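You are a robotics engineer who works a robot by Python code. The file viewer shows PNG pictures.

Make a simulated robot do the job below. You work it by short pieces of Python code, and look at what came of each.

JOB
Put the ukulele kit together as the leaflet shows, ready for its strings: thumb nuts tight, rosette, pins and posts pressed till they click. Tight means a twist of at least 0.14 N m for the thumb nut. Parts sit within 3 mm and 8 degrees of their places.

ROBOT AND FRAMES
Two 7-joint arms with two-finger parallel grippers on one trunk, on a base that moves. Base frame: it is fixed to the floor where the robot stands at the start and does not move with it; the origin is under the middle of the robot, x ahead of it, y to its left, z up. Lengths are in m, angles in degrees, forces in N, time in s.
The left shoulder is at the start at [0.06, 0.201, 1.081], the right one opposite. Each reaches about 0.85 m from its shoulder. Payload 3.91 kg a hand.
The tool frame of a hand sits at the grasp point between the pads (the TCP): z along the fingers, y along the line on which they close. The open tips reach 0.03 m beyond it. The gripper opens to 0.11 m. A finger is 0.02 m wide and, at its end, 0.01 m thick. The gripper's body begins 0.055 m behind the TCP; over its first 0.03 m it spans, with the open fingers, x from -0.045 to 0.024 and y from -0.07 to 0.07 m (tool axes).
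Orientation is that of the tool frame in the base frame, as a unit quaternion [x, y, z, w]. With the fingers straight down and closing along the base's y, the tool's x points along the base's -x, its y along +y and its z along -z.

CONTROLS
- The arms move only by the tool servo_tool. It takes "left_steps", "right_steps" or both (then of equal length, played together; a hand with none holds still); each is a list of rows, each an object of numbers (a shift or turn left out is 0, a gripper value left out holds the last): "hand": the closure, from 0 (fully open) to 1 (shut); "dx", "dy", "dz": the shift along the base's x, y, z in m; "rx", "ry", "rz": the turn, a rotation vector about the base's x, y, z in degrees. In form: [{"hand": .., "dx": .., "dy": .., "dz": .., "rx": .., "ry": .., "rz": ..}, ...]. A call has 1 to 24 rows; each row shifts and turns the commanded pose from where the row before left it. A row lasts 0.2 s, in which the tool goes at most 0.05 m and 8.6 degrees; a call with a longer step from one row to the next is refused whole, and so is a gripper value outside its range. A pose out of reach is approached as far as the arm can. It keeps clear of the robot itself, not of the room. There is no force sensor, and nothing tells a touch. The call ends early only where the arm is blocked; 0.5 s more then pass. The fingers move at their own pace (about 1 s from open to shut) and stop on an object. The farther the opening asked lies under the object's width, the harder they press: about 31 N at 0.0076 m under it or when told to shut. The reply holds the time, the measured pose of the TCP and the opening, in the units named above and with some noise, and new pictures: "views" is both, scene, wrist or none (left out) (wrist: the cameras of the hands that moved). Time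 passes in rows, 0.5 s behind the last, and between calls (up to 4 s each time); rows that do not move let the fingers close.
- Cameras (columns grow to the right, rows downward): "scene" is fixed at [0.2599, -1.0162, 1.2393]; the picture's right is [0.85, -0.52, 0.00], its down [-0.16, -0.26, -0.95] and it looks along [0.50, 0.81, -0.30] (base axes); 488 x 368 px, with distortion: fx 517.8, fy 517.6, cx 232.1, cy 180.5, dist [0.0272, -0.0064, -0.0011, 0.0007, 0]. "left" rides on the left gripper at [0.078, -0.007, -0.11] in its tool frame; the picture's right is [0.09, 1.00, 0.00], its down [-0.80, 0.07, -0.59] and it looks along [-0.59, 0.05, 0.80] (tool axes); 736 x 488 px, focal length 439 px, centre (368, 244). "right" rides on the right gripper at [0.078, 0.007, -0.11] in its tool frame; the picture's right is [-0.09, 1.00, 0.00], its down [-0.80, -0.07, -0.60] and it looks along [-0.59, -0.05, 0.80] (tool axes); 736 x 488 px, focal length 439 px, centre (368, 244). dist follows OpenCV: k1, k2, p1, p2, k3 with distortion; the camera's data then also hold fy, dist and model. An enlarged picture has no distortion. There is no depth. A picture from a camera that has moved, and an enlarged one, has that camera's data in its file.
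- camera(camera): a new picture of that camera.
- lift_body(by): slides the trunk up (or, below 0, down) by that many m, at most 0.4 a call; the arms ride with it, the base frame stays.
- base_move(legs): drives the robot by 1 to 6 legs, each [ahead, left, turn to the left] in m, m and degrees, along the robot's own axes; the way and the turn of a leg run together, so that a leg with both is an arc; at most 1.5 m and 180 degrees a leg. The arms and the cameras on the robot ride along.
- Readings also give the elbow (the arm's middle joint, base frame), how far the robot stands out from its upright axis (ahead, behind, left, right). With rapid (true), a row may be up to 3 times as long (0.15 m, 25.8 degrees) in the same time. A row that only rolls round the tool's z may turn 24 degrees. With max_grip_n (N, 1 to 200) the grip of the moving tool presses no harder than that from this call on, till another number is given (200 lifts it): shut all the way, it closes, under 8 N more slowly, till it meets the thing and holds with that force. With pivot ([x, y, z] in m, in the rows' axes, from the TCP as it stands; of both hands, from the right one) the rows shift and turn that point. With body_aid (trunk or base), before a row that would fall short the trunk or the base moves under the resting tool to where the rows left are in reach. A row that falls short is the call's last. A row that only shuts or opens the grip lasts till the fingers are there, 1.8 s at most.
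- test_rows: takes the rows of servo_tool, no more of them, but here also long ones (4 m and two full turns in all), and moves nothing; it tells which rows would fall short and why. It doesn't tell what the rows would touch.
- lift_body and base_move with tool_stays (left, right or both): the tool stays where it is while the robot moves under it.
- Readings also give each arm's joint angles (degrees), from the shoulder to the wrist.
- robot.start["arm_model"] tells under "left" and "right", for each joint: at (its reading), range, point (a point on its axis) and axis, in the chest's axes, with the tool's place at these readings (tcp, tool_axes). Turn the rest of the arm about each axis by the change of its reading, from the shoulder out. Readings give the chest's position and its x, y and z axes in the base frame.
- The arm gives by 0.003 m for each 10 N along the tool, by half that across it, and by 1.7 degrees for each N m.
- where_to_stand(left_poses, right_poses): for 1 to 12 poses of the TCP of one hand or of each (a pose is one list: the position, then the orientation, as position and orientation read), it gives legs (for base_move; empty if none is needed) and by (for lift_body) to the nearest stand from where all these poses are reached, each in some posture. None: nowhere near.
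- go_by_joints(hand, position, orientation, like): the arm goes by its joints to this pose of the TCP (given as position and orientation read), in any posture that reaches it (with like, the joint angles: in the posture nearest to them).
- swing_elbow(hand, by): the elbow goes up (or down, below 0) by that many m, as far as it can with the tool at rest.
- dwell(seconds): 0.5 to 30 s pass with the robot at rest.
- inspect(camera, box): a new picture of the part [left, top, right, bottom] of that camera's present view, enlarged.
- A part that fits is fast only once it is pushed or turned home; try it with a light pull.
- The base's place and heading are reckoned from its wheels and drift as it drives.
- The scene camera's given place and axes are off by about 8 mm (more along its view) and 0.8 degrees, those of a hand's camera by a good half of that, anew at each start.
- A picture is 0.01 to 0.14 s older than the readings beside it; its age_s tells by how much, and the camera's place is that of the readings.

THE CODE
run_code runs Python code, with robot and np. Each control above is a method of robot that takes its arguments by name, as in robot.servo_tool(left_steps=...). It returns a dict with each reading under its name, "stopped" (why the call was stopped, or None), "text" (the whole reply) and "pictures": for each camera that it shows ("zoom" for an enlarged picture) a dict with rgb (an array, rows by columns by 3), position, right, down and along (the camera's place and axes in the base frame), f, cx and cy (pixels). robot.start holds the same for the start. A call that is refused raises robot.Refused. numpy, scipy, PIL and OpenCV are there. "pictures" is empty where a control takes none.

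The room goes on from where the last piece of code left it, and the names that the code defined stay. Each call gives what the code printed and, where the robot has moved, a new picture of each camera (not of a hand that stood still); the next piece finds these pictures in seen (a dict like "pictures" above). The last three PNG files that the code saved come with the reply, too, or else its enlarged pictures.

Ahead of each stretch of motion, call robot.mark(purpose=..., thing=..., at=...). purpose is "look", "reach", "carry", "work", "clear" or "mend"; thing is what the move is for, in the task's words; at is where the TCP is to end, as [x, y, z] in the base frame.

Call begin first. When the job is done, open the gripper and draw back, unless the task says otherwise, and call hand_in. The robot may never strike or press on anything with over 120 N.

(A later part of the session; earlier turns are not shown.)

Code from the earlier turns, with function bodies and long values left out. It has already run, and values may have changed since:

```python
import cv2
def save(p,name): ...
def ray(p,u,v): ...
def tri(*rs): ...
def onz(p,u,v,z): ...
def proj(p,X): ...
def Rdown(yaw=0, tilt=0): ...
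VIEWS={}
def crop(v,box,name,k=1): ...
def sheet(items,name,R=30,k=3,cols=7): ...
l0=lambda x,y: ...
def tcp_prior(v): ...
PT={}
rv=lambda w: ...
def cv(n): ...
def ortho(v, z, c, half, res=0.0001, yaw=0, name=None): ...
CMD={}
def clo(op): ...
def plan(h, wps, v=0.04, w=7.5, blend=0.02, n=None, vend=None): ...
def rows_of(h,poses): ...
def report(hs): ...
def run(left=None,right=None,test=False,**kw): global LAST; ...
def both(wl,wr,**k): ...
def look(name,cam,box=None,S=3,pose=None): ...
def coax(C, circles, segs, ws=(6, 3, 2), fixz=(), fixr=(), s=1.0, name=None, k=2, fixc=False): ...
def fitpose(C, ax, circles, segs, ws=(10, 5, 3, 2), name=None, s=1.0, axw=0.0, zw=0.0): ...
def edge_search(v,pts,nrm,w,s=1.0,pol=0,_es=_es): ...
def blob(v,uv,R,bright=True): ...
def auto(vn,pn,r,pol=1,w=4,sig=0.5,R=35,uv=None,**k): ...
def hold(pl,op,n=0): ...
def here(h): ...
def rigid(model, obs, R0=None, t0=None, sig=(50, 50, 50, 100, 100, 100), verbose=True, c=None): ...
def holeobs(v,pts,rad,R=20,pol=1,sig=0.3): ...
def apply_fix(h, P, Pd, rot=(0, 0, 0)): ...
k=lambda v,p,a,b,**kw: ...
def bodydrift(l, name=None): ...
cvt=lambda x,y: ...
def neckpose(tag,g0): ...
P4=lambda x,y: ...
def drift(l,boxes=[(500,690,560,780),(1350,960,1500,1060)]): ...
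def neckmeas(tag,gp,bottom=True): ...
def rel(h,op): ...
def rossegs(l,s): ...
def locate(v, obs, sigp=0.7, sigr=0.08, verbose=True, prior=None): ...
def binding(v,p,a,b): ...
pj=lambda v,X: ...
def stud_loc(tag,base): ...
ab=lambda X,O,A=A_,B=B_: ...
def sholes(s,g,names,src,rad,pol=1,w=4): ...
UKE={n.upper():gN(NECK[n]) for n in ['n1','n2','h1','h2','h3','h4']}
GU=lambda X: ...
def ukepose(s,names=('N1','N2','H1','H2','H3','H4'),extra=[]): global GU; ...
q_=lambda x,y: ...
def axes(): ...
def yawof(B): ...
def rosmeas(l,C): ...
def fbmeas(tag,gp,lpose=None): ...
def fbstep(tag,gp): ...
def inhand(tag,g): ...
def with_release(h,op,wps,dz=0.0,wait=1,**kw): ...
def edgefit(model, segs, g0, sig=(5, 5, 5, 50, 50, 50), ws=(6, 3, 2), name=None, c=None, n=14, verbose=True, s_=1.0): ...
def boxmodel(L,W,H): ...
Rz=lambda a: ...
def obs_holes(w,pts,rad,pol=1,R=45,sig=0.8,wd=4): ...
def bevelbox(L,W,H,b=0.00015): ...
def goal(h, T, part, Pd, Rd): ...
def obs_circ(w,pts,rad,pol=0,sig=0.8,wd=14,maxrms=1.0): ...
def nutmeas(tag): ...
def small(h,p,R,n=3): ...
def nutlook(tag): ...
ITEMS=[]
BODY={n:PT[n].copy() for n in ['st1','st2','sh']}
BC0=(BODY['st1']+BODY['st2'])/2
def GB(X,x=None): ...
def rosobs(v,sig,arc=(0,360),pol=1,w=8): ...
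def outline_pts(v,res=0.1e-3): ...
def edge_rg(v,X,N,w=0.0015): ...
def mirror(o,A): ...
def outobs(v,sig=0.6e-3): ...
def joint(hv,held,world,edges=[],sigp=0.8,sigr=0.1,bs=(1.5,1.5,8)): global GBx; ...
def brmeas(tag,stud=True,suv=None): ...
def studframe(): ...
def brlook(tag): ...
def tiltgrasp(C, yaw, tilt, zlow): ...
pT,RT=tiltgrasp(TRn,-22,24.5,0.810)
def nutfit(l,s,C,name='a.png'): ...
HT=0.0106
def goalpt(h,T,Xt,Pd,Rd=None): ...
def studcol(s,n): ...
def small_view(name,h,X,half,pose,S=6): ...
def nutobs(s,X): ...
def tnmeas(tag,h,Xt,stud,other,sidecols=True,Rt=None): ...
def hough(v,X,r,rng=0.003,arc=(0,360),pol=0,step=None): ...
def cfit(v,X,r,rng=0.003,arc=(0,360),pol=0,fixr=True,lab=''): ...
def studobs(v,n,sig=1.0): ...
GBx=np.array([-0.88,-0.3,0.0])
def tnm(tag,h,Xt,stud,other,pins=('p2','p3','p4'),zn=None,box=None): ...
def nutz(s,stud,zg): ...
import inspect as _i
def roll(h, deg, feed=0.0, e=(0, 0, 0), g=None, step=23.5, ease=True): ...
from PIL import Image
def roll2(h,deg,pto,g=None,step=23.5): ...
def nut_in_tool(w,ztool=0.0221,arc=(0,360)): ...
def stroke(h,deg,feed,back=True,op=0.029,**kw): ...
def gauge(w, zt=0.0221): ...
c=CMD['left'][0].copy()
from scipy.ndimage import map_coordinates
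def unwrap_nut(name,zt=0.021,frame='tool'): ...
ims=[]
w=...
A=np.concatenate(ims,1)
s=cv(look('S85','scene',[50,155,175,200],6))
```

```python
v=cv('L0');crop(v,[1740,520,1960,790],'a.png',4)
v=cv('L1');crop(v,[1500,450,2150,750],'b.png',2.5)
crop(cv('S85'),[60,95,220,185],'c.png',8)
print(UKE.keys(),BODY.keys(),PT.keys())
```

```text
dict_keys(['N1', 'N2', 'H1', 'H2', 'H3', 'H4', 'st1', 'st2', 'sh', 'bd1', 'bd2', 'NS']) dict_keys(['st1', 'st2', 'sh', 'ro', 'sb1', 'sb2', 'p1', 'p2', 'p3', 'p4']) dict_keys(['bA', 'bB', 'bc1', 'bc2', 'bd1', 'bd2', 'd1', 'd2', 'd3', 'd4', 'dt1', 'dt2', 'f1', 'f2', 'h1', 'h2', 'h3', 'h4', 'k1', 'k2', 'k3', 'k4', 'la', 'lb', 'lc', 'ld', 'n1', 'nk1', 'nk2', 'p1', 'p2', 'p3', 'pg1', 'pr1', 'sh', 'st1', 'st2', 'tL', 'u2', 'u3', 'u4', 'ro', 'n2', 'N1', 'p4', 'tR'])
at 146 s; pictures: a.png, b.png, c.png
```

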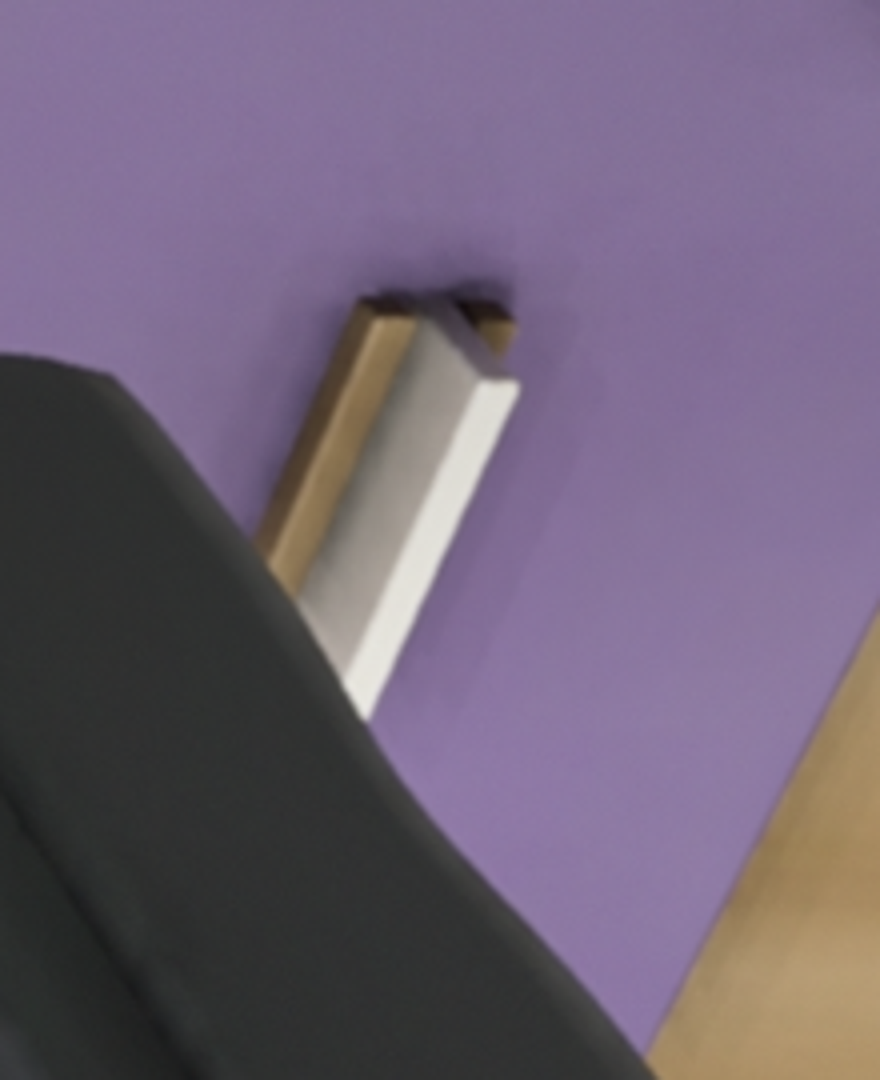

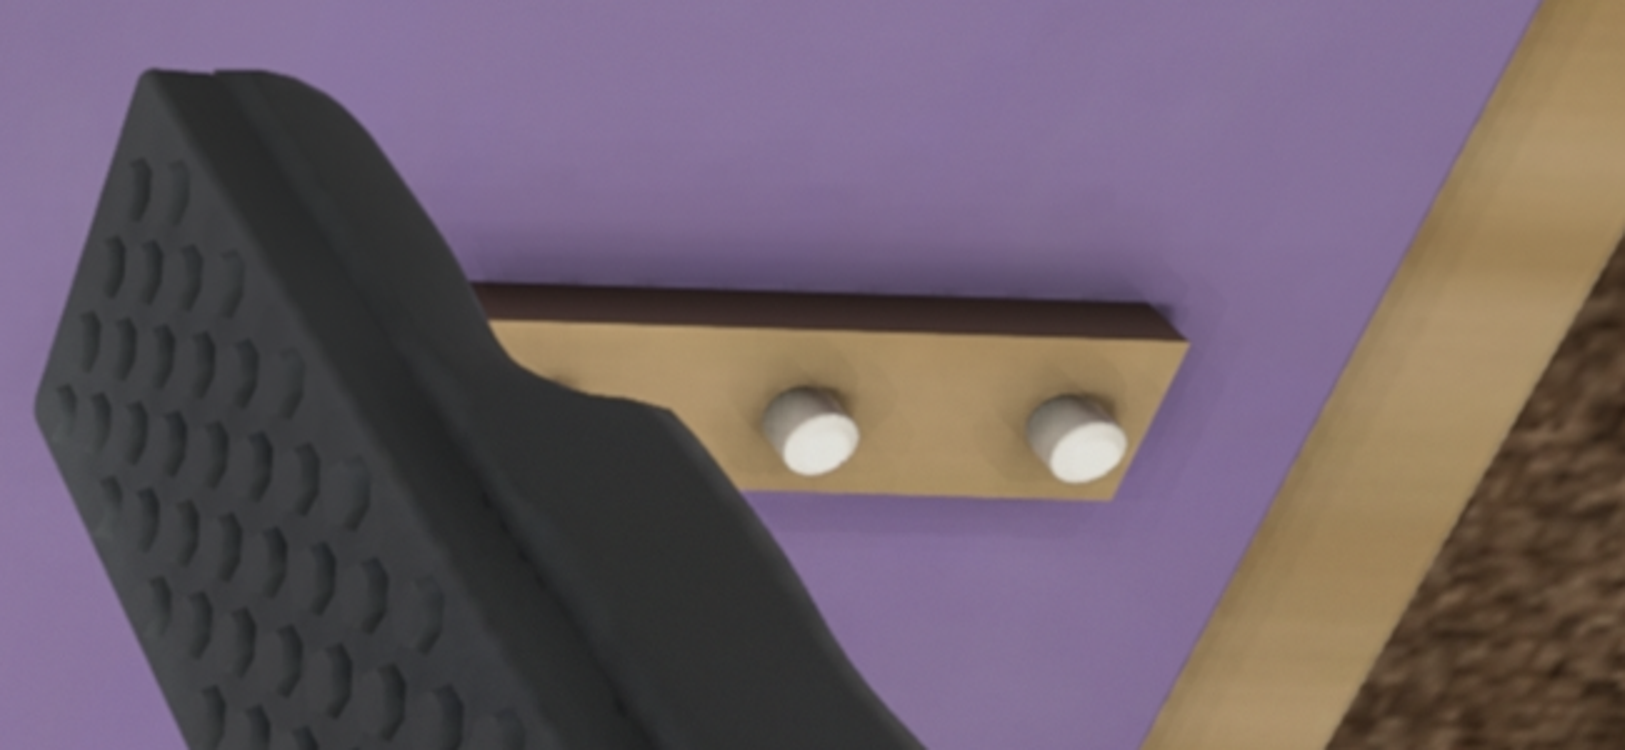

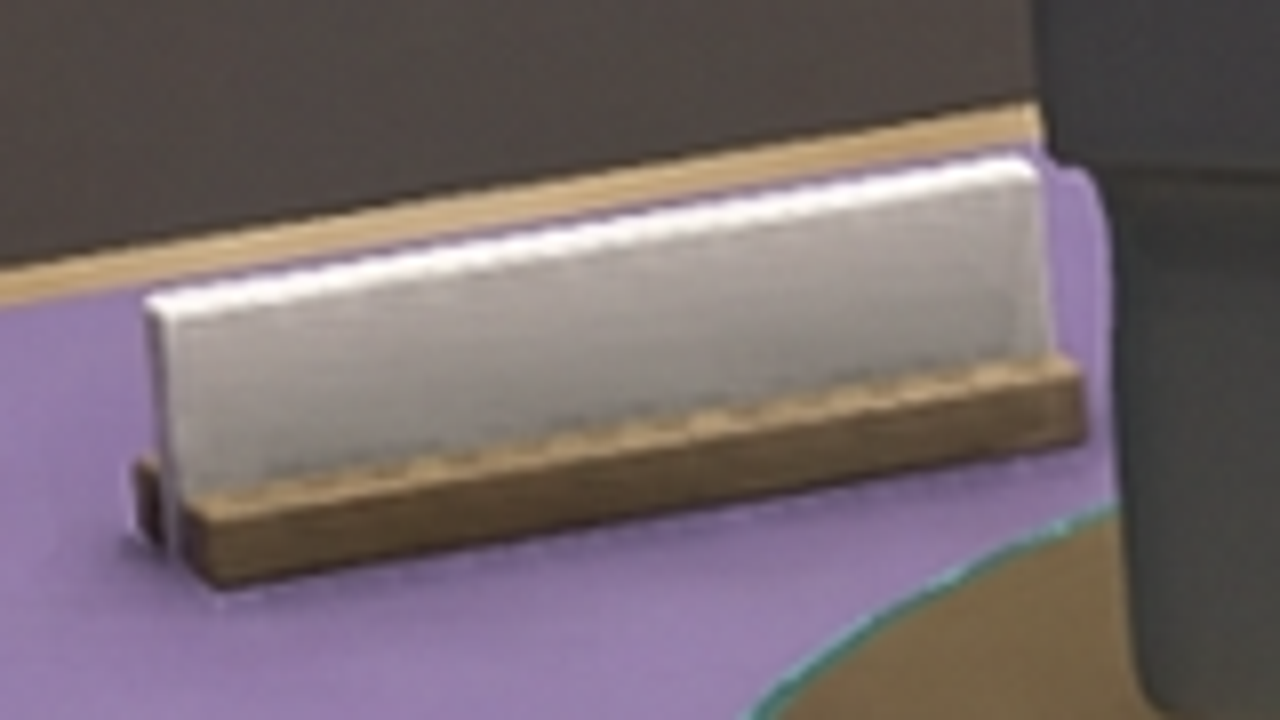

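```python
v=cv('L0');s=cv('S85');l1=cv('L1')
A1,e=tri(ray(v,1740+480/4-0.4,520+379/4-0.4),ray(s,60+165/8-0.45,95+319/8-0.45));print(A1,e)
B1=onz(s,60+1037/8-0.45,95+176/8-0.45,A1[2]);print(B1,np.linalg.norm(B1-A1),np.degrees(np.arctan2(*(B1-A1)[[1,0]])))
A2=onz(v,1740+521/4-0.4,520+381/4-0.4,A1[2]);print(A2,np.linalg.norm(A2-A1))
print('rail',onz(s,60+218/8-.45,95+590/8-.45,0.8088),onz(s,60+1087/8-.45,95+440/8-.45,0.8088))
print('rail top',tri(ray(v,1740+376/4-0.4,520+317/4-0.4),ray(s,60+214/8-0.45,95+522/8-0.45)))
# pins: top face centres
for (a,b) in [((1083,455),(1079,78)),((817,447),(1148,113))]:
    print(tri(ray(l1,1500+a[0]/2.5,450+a[1]/2.5),ray(s,b[0]/2,b[1]/2)))
print(tri(ray(l1,1500+1188/2.5,450+342/2.5),ray(s,1007/2,118/2)))
crop(s,[490,20,700,160],'a.png',7)
print(PT['tR'],CMD['right'][0],pT)
```

```text
[0.5898 0.4014 0.8237] [0.16, 0.16]
[0.6411 0.4044 0.8237] 0.05146914435167225 3.3484383330147267
[0.5895 0.4053 0.8237] 0.0038661400860997017
rail [0.5901 0.3959 0.8088] [0.6413 0.3991 0.8088]
rail top (array([0.5903, 0.3967, 0.8126]), [0.19, 0.19])
(array([0.8242, 0.4229, 0.8315]), [0.04, 0.04])
(array([0.8263, 0.3835, 0.8313]), [0.03, 0.03])
(array([0.8107, 0.4389, 0.8193]), [0.14, 0.14])
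[ 0.9713 -0.4635  0.8195] [ 0.9636 -0.4601  0.8701] [ 0.9636 -0.4601  0.8421]
at 146 s; pictures: a.png
```

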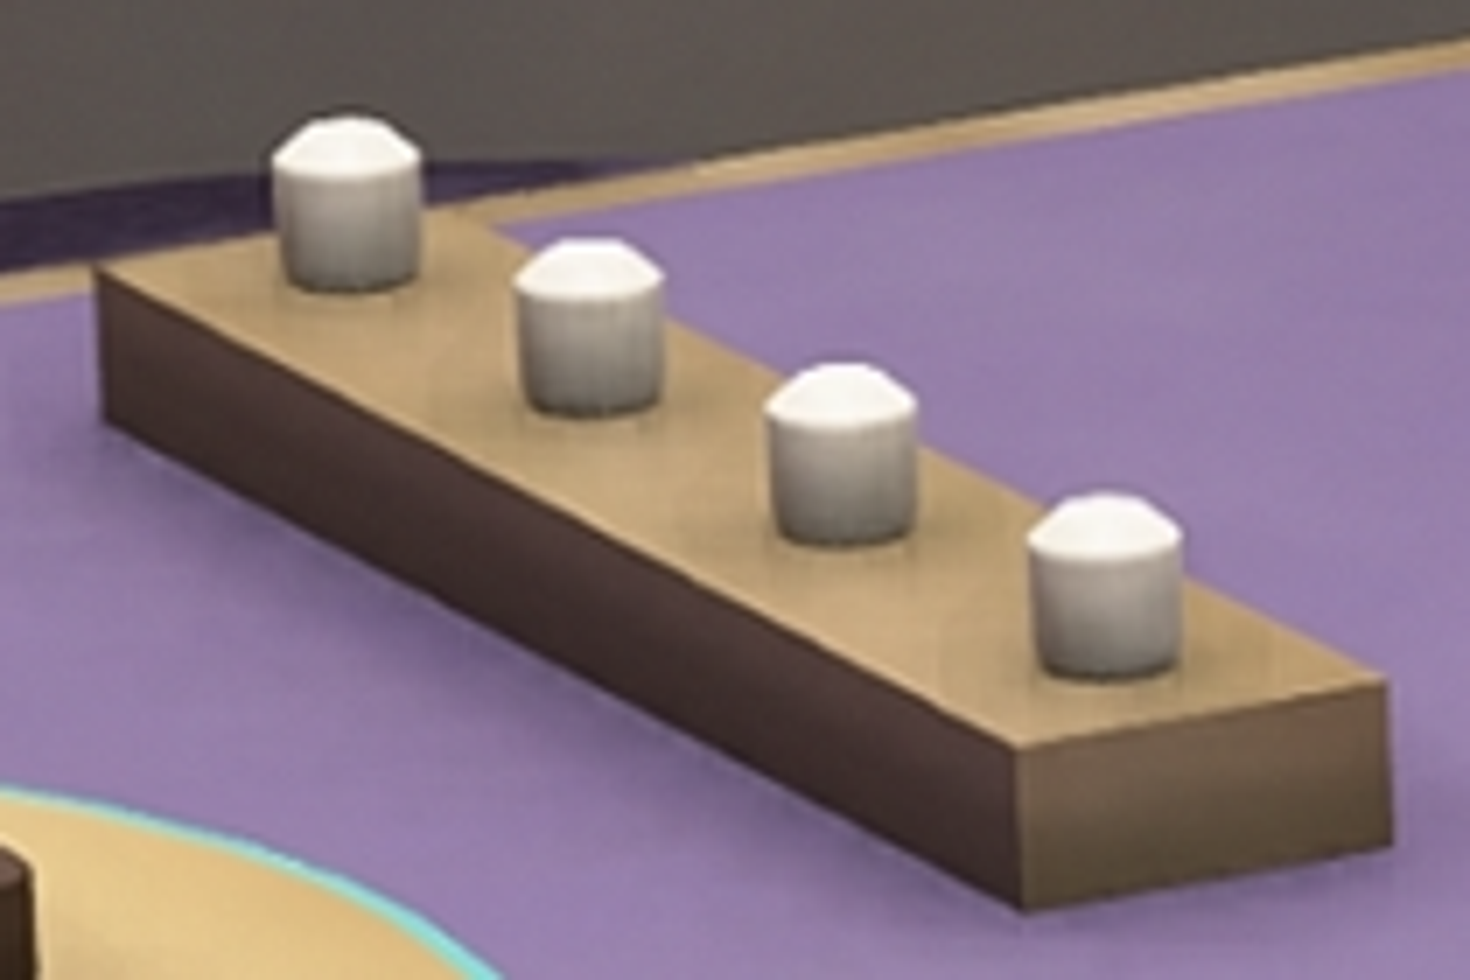

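```python
SAD=np.array([0.6154,0.4049,0.8237]);RS=Rdown(3.1)
c=CMD['left'][0].copy()
hov=SAD+[0.0015,-0.001,0.0307+0.010]
pl0,pl=with_release('left',0.029,[(c+[0,0,0.028],None,None),(np.array([0.612,0.33,0.928]),RS,0.022),(hov+[0,0,0.02],RS,None),(hov,RS,None)])
run(left=pl0+pl,test=True)
robot.mark(purpose='clear',thing='thumb nut',at=[float(x) for x in c+[0,0,0.028]])
run(left=pl0)
robot.mark(purpose='reach',thing='saddle',at=[float(x) for x in hov])
run(left=pl)
g=pT+[0.0016,-0.0005,0.0023]
pl=plan('right',[(g,None,None)],v=0.015)
run(right=pl,test=True)
robot.mark(purpose='reach',thing='thumb nut',at=[float(x) for x in g])
run(right=pl)
w=cv(look('R86','right',[250,60,490,260],5));save(w,'a.png')
s=cv(look('S86','scene',[385,235,440,290],6));crop(s,[0,0,330,330],'b.png',3)
w=cv(look('L86','left',[230,20,500,270],4));save(w,'c.png')
```

```text
12 every row is in reach
t 147.3 left [0.5915, 0.1419, 0.906] read-cmd mm [-1.5  0.2 -1.3] deg [-0.16 -0.08 -0.28] open 0.0287 q [-8.5, 31.4, 4.0, 124.3, -39.6, 35.2, 8.7]
t 150.5 left [0.6145, 0.4045, 0.8642] read-cmd mm [-2.4  0.6 -0.2] deg [ 0.11  0.   -0.12] open 0.0222 q [25.2, 31.0, -8.0, 108.3, -24.6, 32.3, -8.5]
4 every row is in reach
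t 151.6 right [0.9628, -0.4596, 0.8434] read-cmd mm [-2.4  1.  -1. ] deg [-0.06 -0.08 -0.07] open 0.036 q [22.6, 77.0, 7.7, 22.4, -30.9, 50.1, 8.3]
at 152 s; pictures: scene, right, left, a.png, b.png, c.png
```

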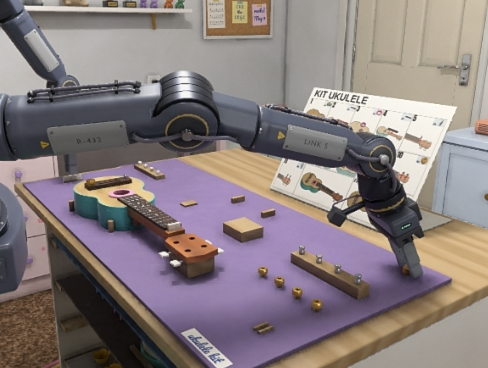

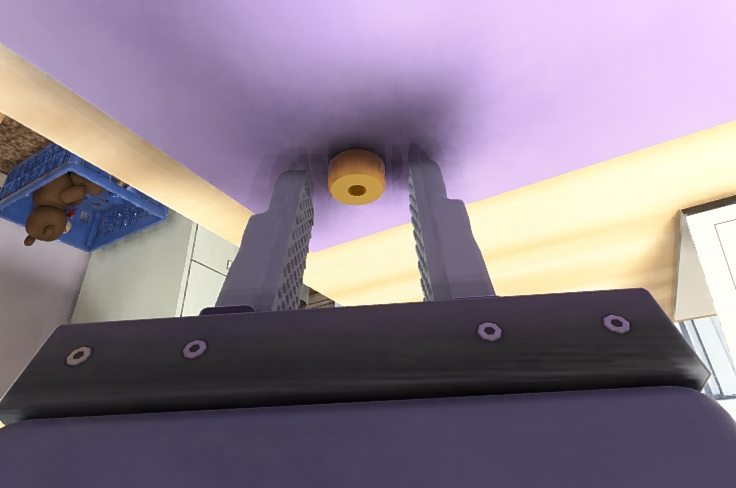

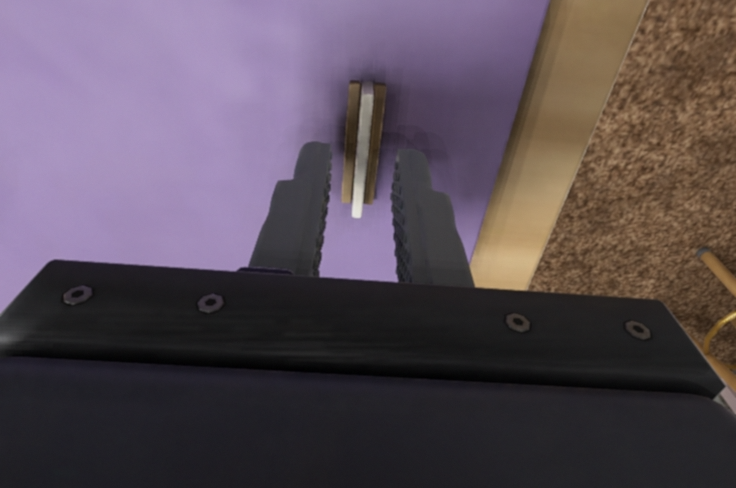

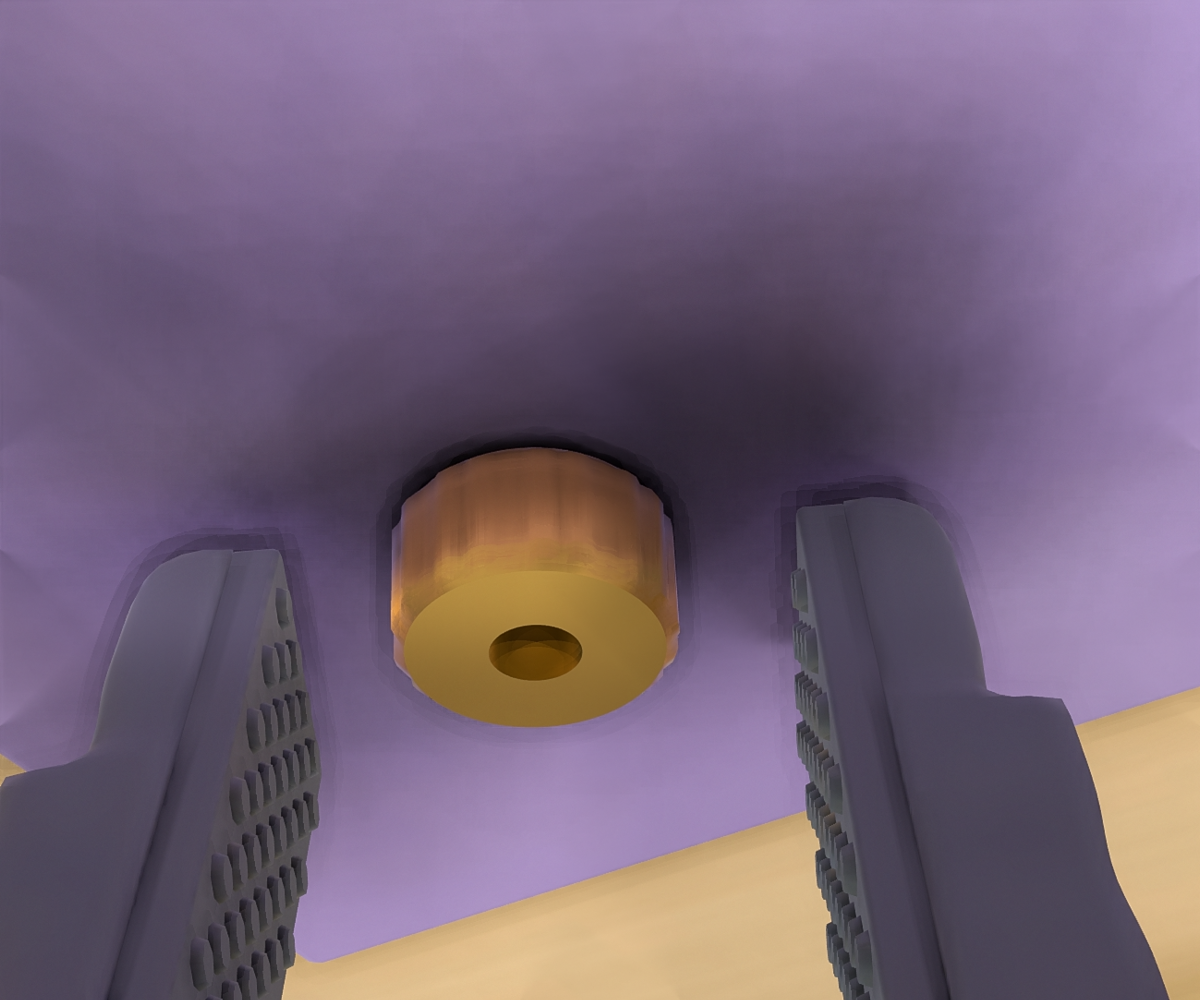

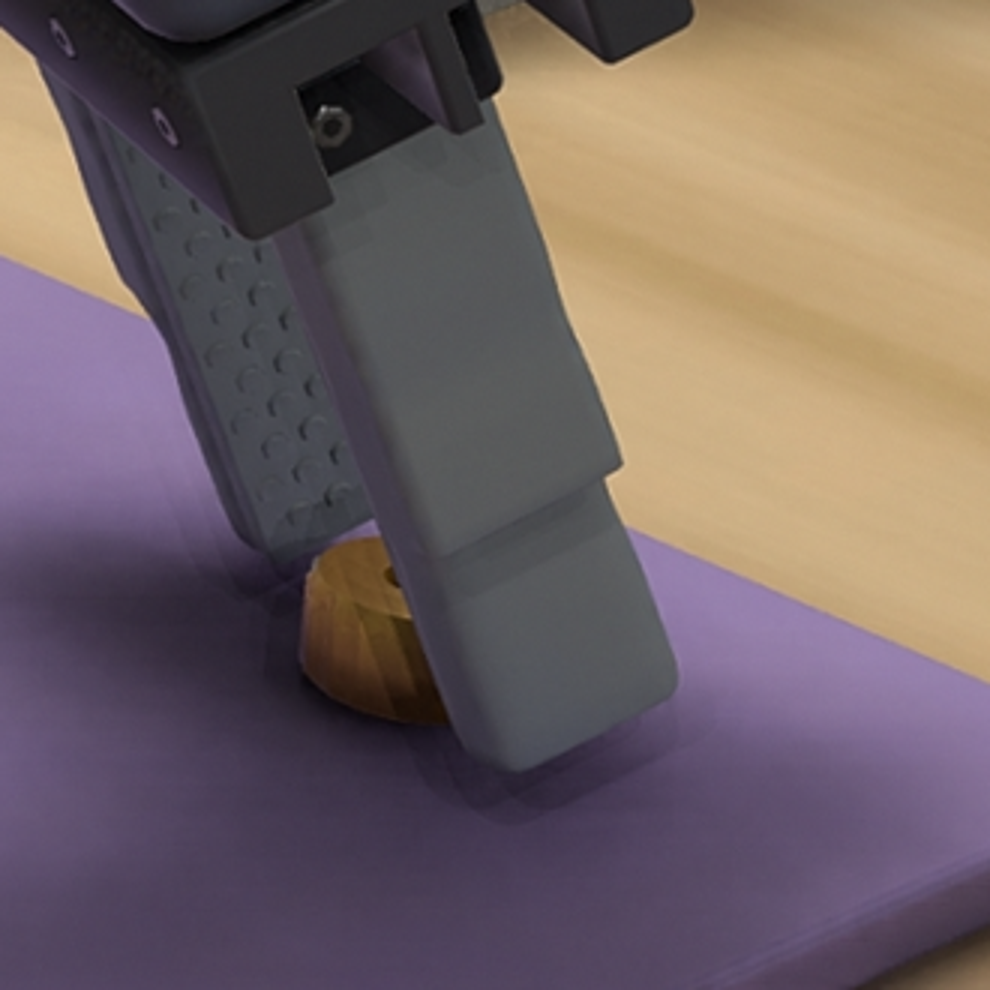

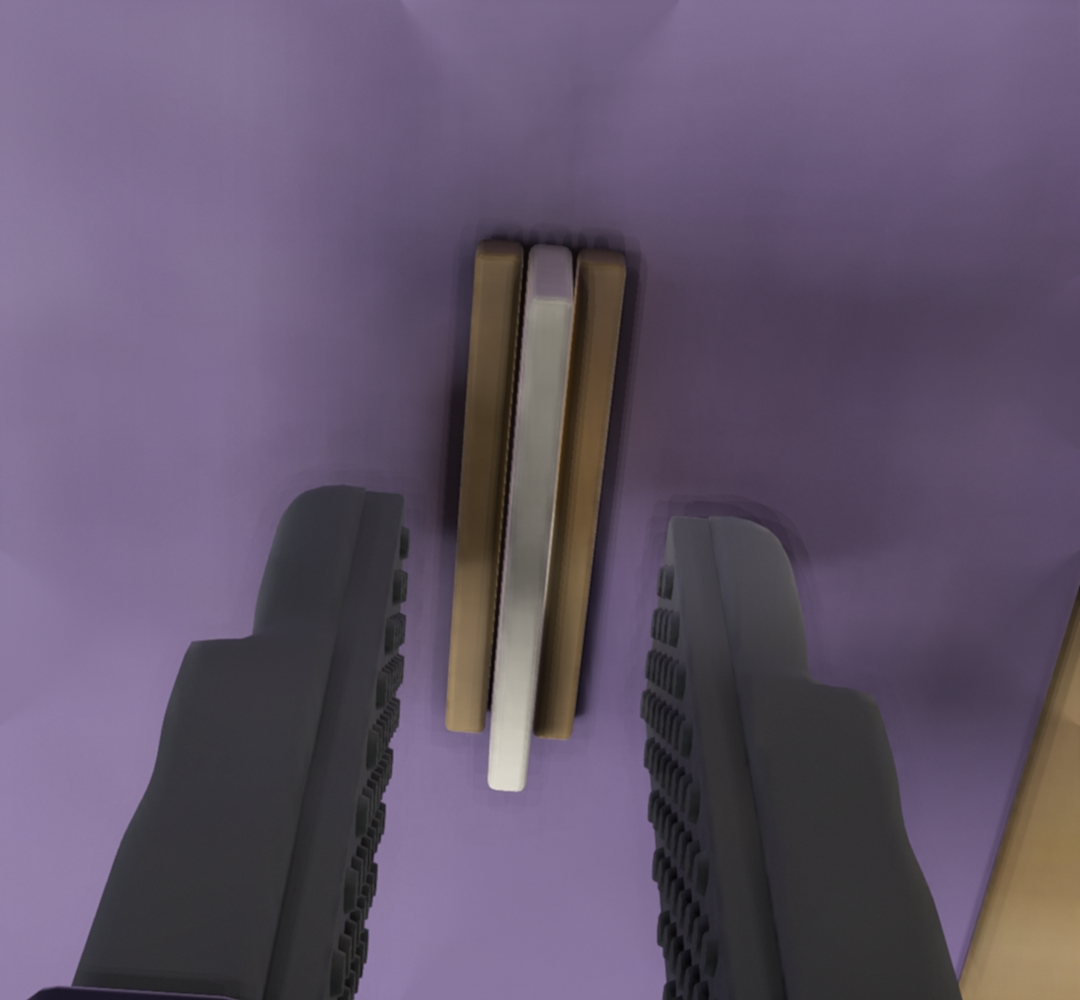

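```python
w=cv('R86');p,R=w['tcp']
m=cfit(w,PT['tR'],0.00945,rng=0.004,fixr=False,lab='top');k_=0.00945/m['r'];C=w['position']+(m['C']-w['position'])*k_
print('nut',C,'r',m['r'],'tool',(R.T@(C-p)*1000).round(2),'wanted',(RT.as_matrix().T@(PT['tR']-pT)*1000).round(2),'tcp',p)
s=cv(look('S87','scene',[78,165,140,203],6));crop(s,[0,0,372,228],'b.png',3)
print(GBx,BC0)
sheet(ITEMS,'a.png',R=40,k=3,cols=3);ITEMS.clear()
```

```text
nut [ 0.9698 -0.4629  0.8193] r 0.009429984236123594 tool [ 2.57 -0.6  24.62] wanted [ 1.76 -0.21 24.06] tcp [ 0.9627 -0.4594  0.8427]
[-0.5528 -0.115   1.358 ] [0.6337 0.1454 0.8829]
at 152 s; pictures: b.png, a.png
```

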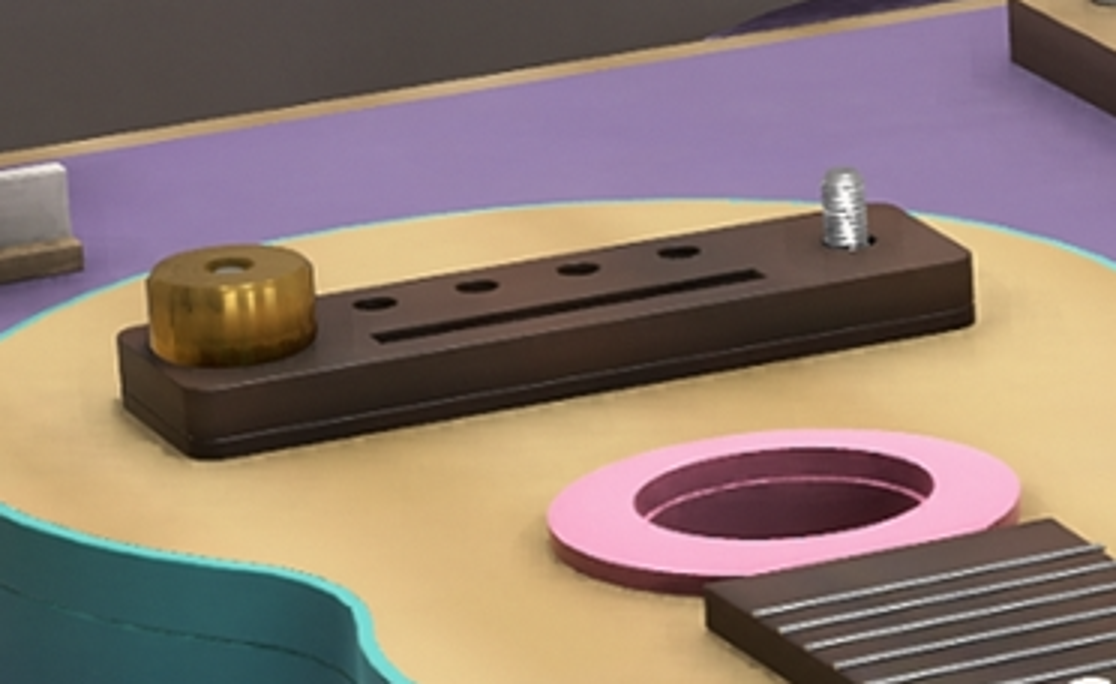

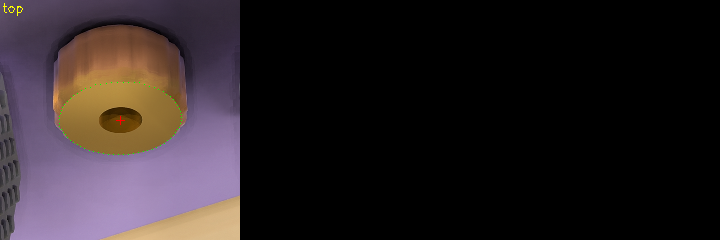

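```python
def bodyscene(obs,sig=(2,2,15)):
    global GBx
    b0=GBx.copy()
    f=lambda x:np.concatenate([(proj(w,GB(X,b0+x))-uv)/np.array(sg) for w,X,uv,sg in obs]+[x/np.array(sig)])
    x=np.zeros(3)
    for it in range(4):
        r=f(x);J=np.stack([(f(x+np.eye(3)[i]*1e-3)-r)/1e-3 for i in range(3)],1);x-=np.linalg.lstsq(J,r,rcond=None)[0]
    GBx=b0+x;print('body',GBx.round(2),'sd',np.sqrt(np.diag(np.linalg.inv(J.T@J))).round(2),f(x)[:-3].round(1))
def pinobs(s,names,sg=0.3,rng=0.002):
    return [(s,BODY[n],cfit(s,GB(BODY[n]),0.00295,rng=rng,pol=1,lab=n)['uv'],sg) for n in names]
s=cv('S87');ob=[rosobs(s,0.3,w=5)]+pinobs(s,['p1','p2','p3','p4']);bodyscene(ob);bodyscene(ob+[studcol(s,'st2')]);ITEMS.clear()
ST=GB(BODY['st2']);print(ST)
robot.mark(purpose='reach',thing='thumb nut',at=[float(x) for x in CMD['right'][0]])
run(right=rel('right',0.0),max_grip_n=20)
XR=np.array([0.00257,0,0.02462]);R2_=Rdown(60,24.5)
hov=ST+[0,0,HT+0.005]-R2_.apply(XR)+[0.0012,-0.0008,0.001]
c=CMD['right'][0].copy()
pl=plan('right',[(c+[-0.004,0.002,0.025],None,None),(np.array([0.88,-0.33,0.93]),Rdown(-5,24.5),None),(hov+[0.005,-0.015,0.02],R2_,None),(hov,R2_,None)])
run(right=pl,test=True)
robot.mark(purpose='carry',thing='thumb nut',at=[float(x) for x in hov])
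run(right=pl)
w=cv(look('R88','right',[100,0,600,300],2));save(w,'a.png')
w=cv(look('R88n','right',[290,90,430,220],6,pose='R88'));save(w,'c.png')
s=cv(look('S88','scene',[78,160,140,203],6));crop(s,[0,0,372,258],'b.png',3)
```

```text
body [-0.42 -0.92 -6.73] sd [0.08 0.17 1.47] [ 0.2  1.6  0.7 -0.5  0.  -0.6 -0.2 -0.5 -0.7 -0.3]
body [-0.43 -0.91 -6.55] sd [0.07 0.17 1.42] [ 0.2  1.6  0.5 -0.5 -0.1 -0.6 -0.4 -0.5 -0.9 -0.3  0.6 -0. ]
[0.6752 0.1463 0.8828]
t 153.0 right [0.9632, -0.4597, 0.8439] read-cmd mm [-2.   0.9 -0.5] deg [ 0.2  -0.01 -0.14] open 0.0199 q [22.6, 77.2, 7.9, 21.8, -30.6, 50.5, 8.1]
20 every row is in reach
t 158.1 right [0.6709, 0.1385, 0.9214] read-cmd mm [-1.5 -0.2 -1.5] deg [ 0.38  0.08 -0.15] open 0.0195 q [-24.0, 54.9, 18.3, 97.5, -50.1, 26.2, 16.3]
at 158 s; pictures: scene, right, a.png, c.png, b.png
```

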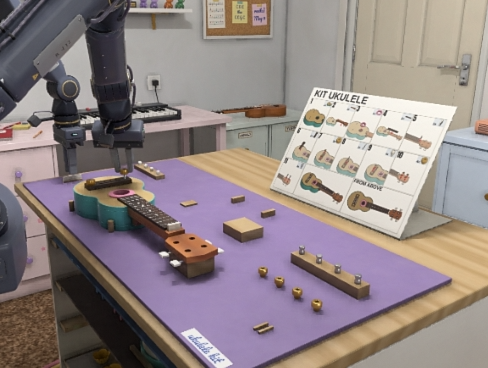

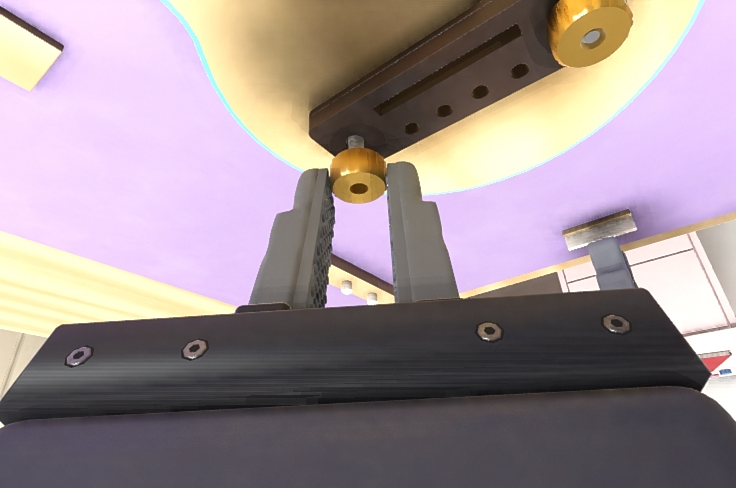

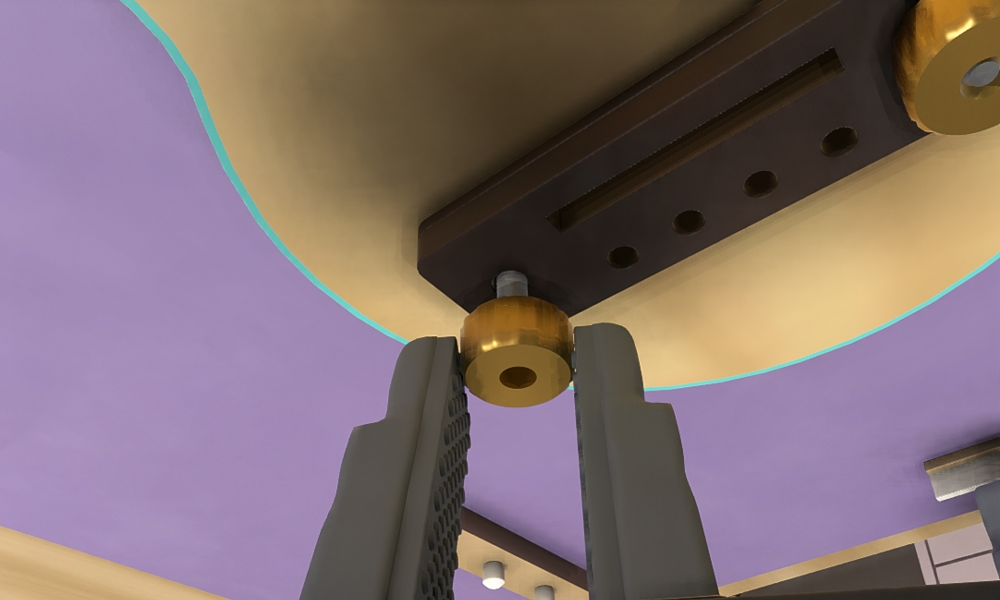

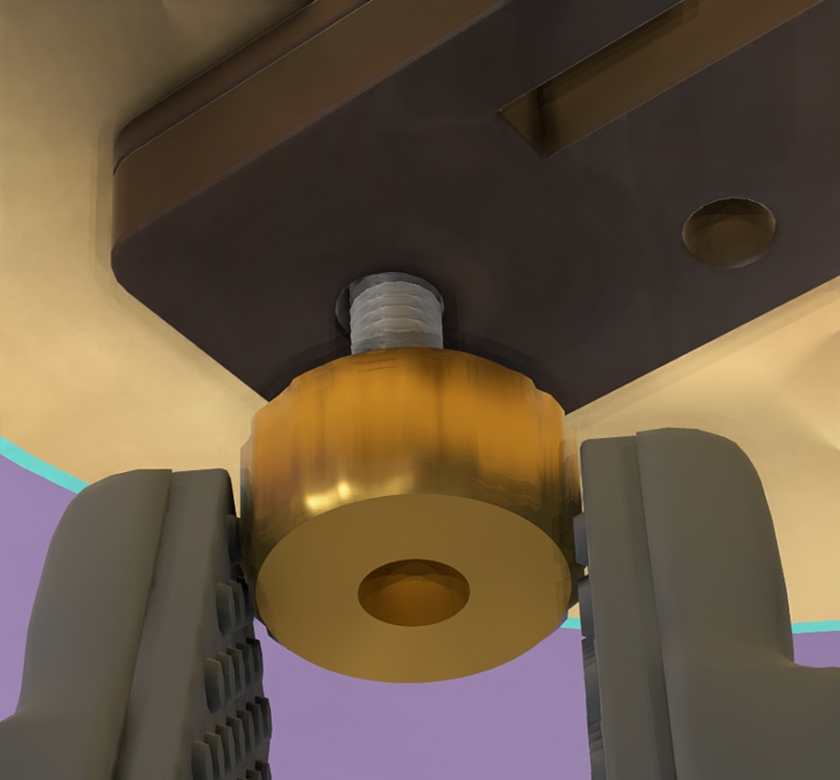

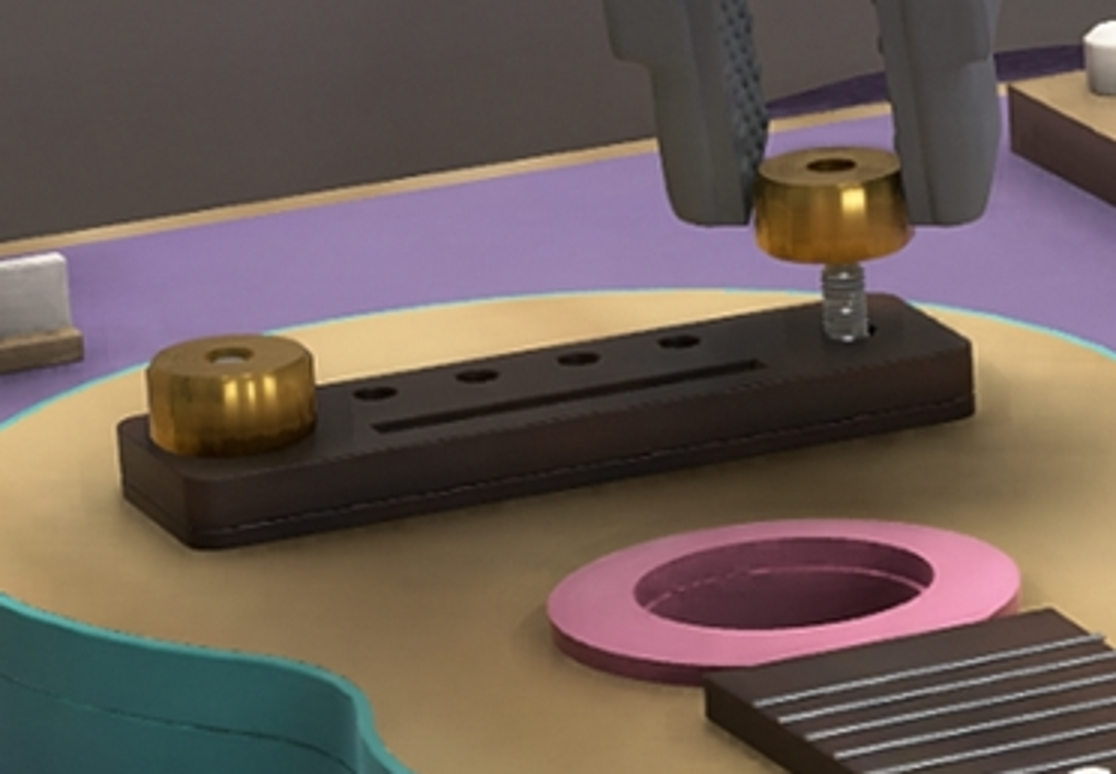

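```python
def axfit(obs,C0,n0,sigC=3,sign=3,ws=(8,4,2),name=None,extra=None,verbose=True,free=()):
    # axisymmetric part: origin C, axis n (up). obs: dict(v,r,h,arc=(a0,a1)[,pol,wt]) circle, angle 0=image-side right of view, 90=far side; or dict(v,r,h=(h0,h1),side=+-1)
    n0=np.array(n0,float);n0/=np.linalg.norm(n0);e1=np.cross(n0,[0,1,0.01]);e1/=np.linalg.norm(e1);e2=np.cross(n0,e1)
    def pose(x):
        n=n0+(x[3]*e1+x[4]*e2)*np.pi/180;return C0+x[:3]*1e-3,n/np.linalg.norm(n)
    def pts(o,x):
        C,n=pose(x);v=o['v'];r=o['r'];dh=0
        for j,(key,kind) in enumerate(free):
            if o.get('id')==key:
                if kind=='r': r=r+x[5+j]*1e-3
                else: dh=x[5+j]*1e-3
        d=C+n*np.mean(o['h'])-v['position'];far=d-n*(d@n);D=np.linalg.norm(far);far/=D;rt=np.cross(far,n)
        if 'side' in o:
            hh=np.linspace(*o['h'],o.get('n',12));sn=r/D;u=o['side']*rt*np.sqrt(1-sn*sn)-far*sn
            X=C+np.outer(hh,n)+u*r;T_=np.tile(n,(len(hh),1));N=np.tile(u,(len(hh),1))
        else:
            a=np.radians(np.linspace(*o.get('arc',(0,355)),o.get('n',36)));N=np.outer(np.cos(a),rt)+np.outer(np.sin(a),far)
            X=C+n*(o['h']+dh)+N*r;T_=np.cross(n,N)
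        return X,T_,N
    x=np.zeros(5+len(free));sg=np.r_[np.ones(3)*sigC,[sign]*2,[1.0]*len(free)]
    for w in ws:
        data=[]
        for o in obs:
            X,T_,N=pts(o,x);v=o['v'];p=proj(v,X);t=proj(v,X+T_*1e-5)-p;t/=np.linalg.norm(t,axis=1)[:,None];nr=np.c_[t[:,1],-t[:,0]]
            nr*=np.sign(((proj(v,X+N*1e-5)-p)*nr).sum(1))[:,None];sc=o.get('sc',1 if v['cam']!='scene' else 0.35)
            e,gr=edge_search(v,p,nr,max(1.5,w*sc),o.get('s',1.0),o.get('pol',0));data.append((o,nr,e,o.get('wt',1)*np.minimum(gr/max(np.median(gr),1e-6),1)))
        f=lambda x:[((proj(o['v'],pts(o,x)[0])-e)*nr).sum(1)*wt for o,nr,e,wt in data]
        for it in range(5):
            rr=np.concatenate(f(x));ww=1/np.sqrt(1+(rr/(2.5 if it<2 else 0.8))**2)
            F=lambda y:np.r_[np.concatenate(f(y))*ww*0.8,y/sg,(extra(*pose(y)) if extra else [])]
            r0=F(x);J=np.stack([(F(x+np.eye(len(x))[i]*1e-3)-r0)/1e-3 for i in range(len(x))],1);x=x-np.linalg.lstsq(J,r0,rcond=None)[0]
    C,n=pose(x)
    if verbose: print('C',C.round(5),'tilt deg',np.degrees(n[:2]).round(2),'sd',np.sqrt(np.diag(np.linalg.inv(J.T@J))).round(2),'free',x[5:].round(2),'med',[round(float(np.median(o)),1) for o in f(x)],'mad',[round(float(np.median(abs(o))),1) for o in f(x)])
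    if name:
        tiles=[];done=[]
        for o,*_ in data:
            v=o['v']
            if any(v is d for d in done): continue
            done.append(v);E=np.concatenate([d[2] for d in data if d[0]['v'] is v]);cur=np.concatenate([proj(v,pts(d[0],x)[0]) for d in data if d[0]['v'] is v]);lo=cur.min(0);hi=cur.max(0);cc=(lo+hi)/2;kk=640/(max(hi-lo)*1.7)
            M=np.array([[kk,0,320-kk*cc[0]],[0,kk,320-kk*cc[1]]]);t=cv2.warpAffine(v['rgb'],M,(640,640),flags=cv2.INTER_CUBIC)
            for q in E: cv2.circle(t,tuple(int(round(a)) for a in M@[*q,1]),2,(0,255,0),-1)
            for q in cur: cv2.circle(t,tuple(int(round(a)) for a in M@[*q,1]),1,(255,0,0),-1)
            tiles.append(t)
        Image.fromarray(np.hstack(tiles)).save(name)
    return C,n
w=cv('R88');s=cv('S88')
T=joint('R88',[],[rosobs(s,0.4,w=4)]+pinobs(s,['p1','p2','p3','p4'])+[studcol(s,'st2')]+[(cv('R88'),BODY[n],cfit(cv('R88'),GB(BODY[n]),0.00295,rng=0.003,pol=1,lab=n)['uv'],0.8) for n in ['p1','p2','p3','p4']],outobs(w),bs=(0.3,0.3,2))
sheet(ITEMS,'b.png',R=40,k=3,cols=6);ITEMS.clear()
wn=cv('R88n');X0=T[0]+T[1]@XR;m=cfit(wn,X0,0.00337,rng=0.004);ITEMS.clear()
def nutobs(wn,s=None):
    o=[dict(v=wn,r=0.00945,h=0,n=60),dict(v=wn,r=0.00337,h=0,n=30)]
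    if s is not None: o+=[dict(v=s,r=0.00945,h=0,arc=(30,150),n=15),dict(v=s,r=0.00337,h=0,n=16)]
    return o
C,n=axfit(nutobs(wn),m['C'],[0,0,1],ws=(12,6,3))
C,n=axfit(nutobs(wn,s),C,n,name='a.png')
print('tool',(T[1].T@(C-T[0])*1000).round(2),'bottom-stud',((C-n*HT-GB(BODY['st2']))*1000).round(2))
```

```text
tcp [0.6706 0.1387 0.9212] corr [-0.09  0.33 -0.52 -1.47  1.52  0.18] tcp-cmd [-1.87  0.01 -1.69] body [-0.38 -0.84 -7.09] res/sig [-0.2, 1.0, 1.2, 0.1, 0.7, -0.1, 0.6, 0.1, -1.1, 0.0, -2.0, -0.0, -0.3, 0.4, 0.1, 0.5, 0.3, 0.0, 0.3, 0.0] edges 32 0.4
C [0.6741 0.1452 0.8975] tilt deg [ 0.03 -0.07] sd [0.19 0.28 0.25 0.2  0.2 ] free [] med [0.0, 0.0] mad [0.1, 0.1]
C [0.6743 0.1456 0.8971] tilt deg [-0.1  -0.23] sd [0.12 0.17 0.15 0.18 0.17] free [] med [-0.1, -0.1, 0.1, 0.2] mad [0.1, 0.1, 0.1, 0.4]
tool [ 2.9   0.11 25.17] bottom-stud [-0.9  -0.68  3.7 ]
at 158 s; pictures: b.png, a.png
```

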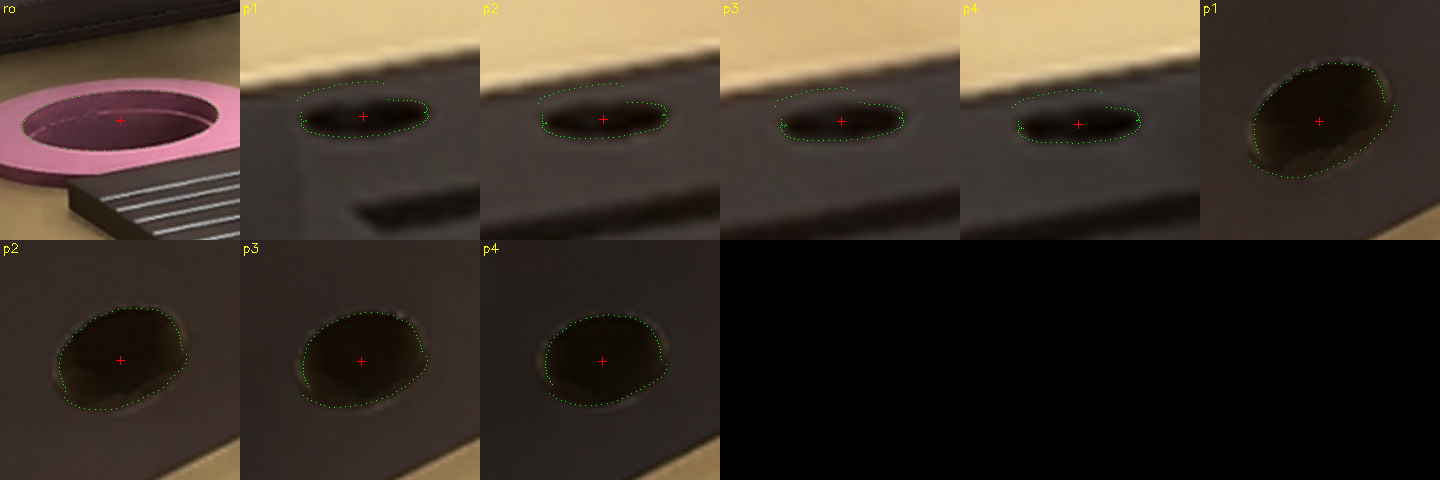

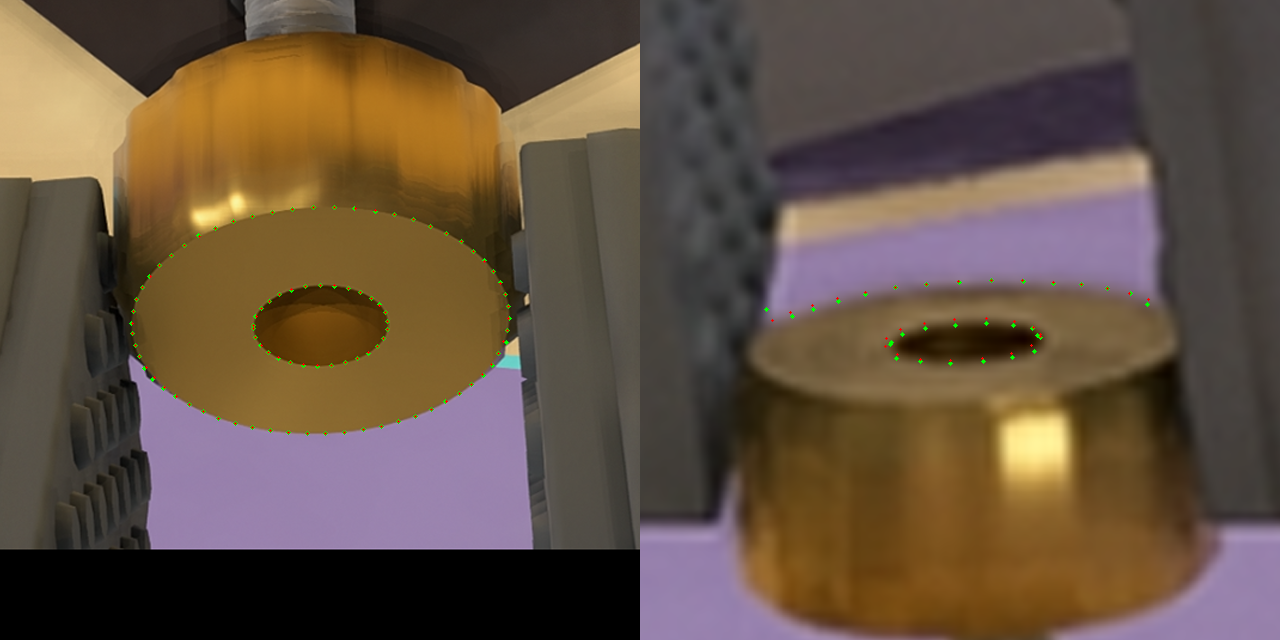

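```python
XR=T[1].T@(C-T[0])
c=CMD['right'][0].copy();g=c+[0.0009,0.0007,-0.0055]
robot.mark(purpose='carry',thing='thumb nut',at=[float(x) for x in g])
R_=CMD['right'][1]
run(right=[(c+[0.0009,0.0007,-0.001],R_,1.0),(c+[0.0009,0.0007,-0.0025],R_,1.0),(c+[0.0009,0.0007,-0.004],R_,1.0),(g,R_,1.0)])
def rnut(tag,ztop=None,yawview=True):
    w=cv(look('R'+tag,'right',[100,0,600,300],2));look('R'+tag+'n','right',[290,90,430,220],6,pose='R'+tag);s=cv(look('S'+tag,'scene',[78,160,140,203],6))
    T=joint('R'+tag,[],[rosobs(s,0.4,w=4)]+pinobs(s,['p1','p2','p3']),outobs(w),bs=(0.5,0.5,3));ITEMS.clear()
    wn=cv('R'+tag+'n');m=cfit(wn,T[0]+T[1]@XR,0.00337,rng=0.004);ITEMS.clear()
    C,n=axfit(nutobs(wn),m['C'],[0,0,1],ws=(12,6,3),verbose=False);C,n=axfit(nutobs(wn,s),C,n,name='a.png');crop(s,[0,0,372,258],'b.png',3)
    print('tool',(T[1].T@(C-T[0])*1000).round(2),'bottom-stud',((C-n*HT-GB(BODY['st2']))*1000).round(2));return T,C,n
T,C,n=rnut('89')
```

```text
t 159.3 right [0.671, 0.1397, 0.916] read-cmd mm [-2.3  0.3 -1.4] deg [ 0.02 -0.03 -0.05] open 0.0195 q [-24.5, 55.6, 17.5, 97.1, -50.6, 25.7, 16.7]
tcp [0.6716 0.139  0.9164] corr [ 0.06 -0.37  0.22 -0.28  0.44  0.36] tcp-cmd [-1.68 -0.41 -1.04] body [-0.41 -0.68 -6.03] res/sig [-0.3, 0.6, 0.4, -0.1, -0.1, -0.3, -0.0, -0.1] edges 28 0.25
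C [0.6756 0.146  0.8921] tilt deg [-0.36  0.01] sd [0.12 0.18 0.16 0.19 0.18] free [] med [-0.1, -0.1, 0.3, 0.2] mad [0.2, 0.1, 0.3, 0.4]
tool [ 2.77  0.1  25.41] bottom-stud [ 0.47 -0.58 -1.34]
at 159 s; pictures: scene, right, a.png, b.png
```

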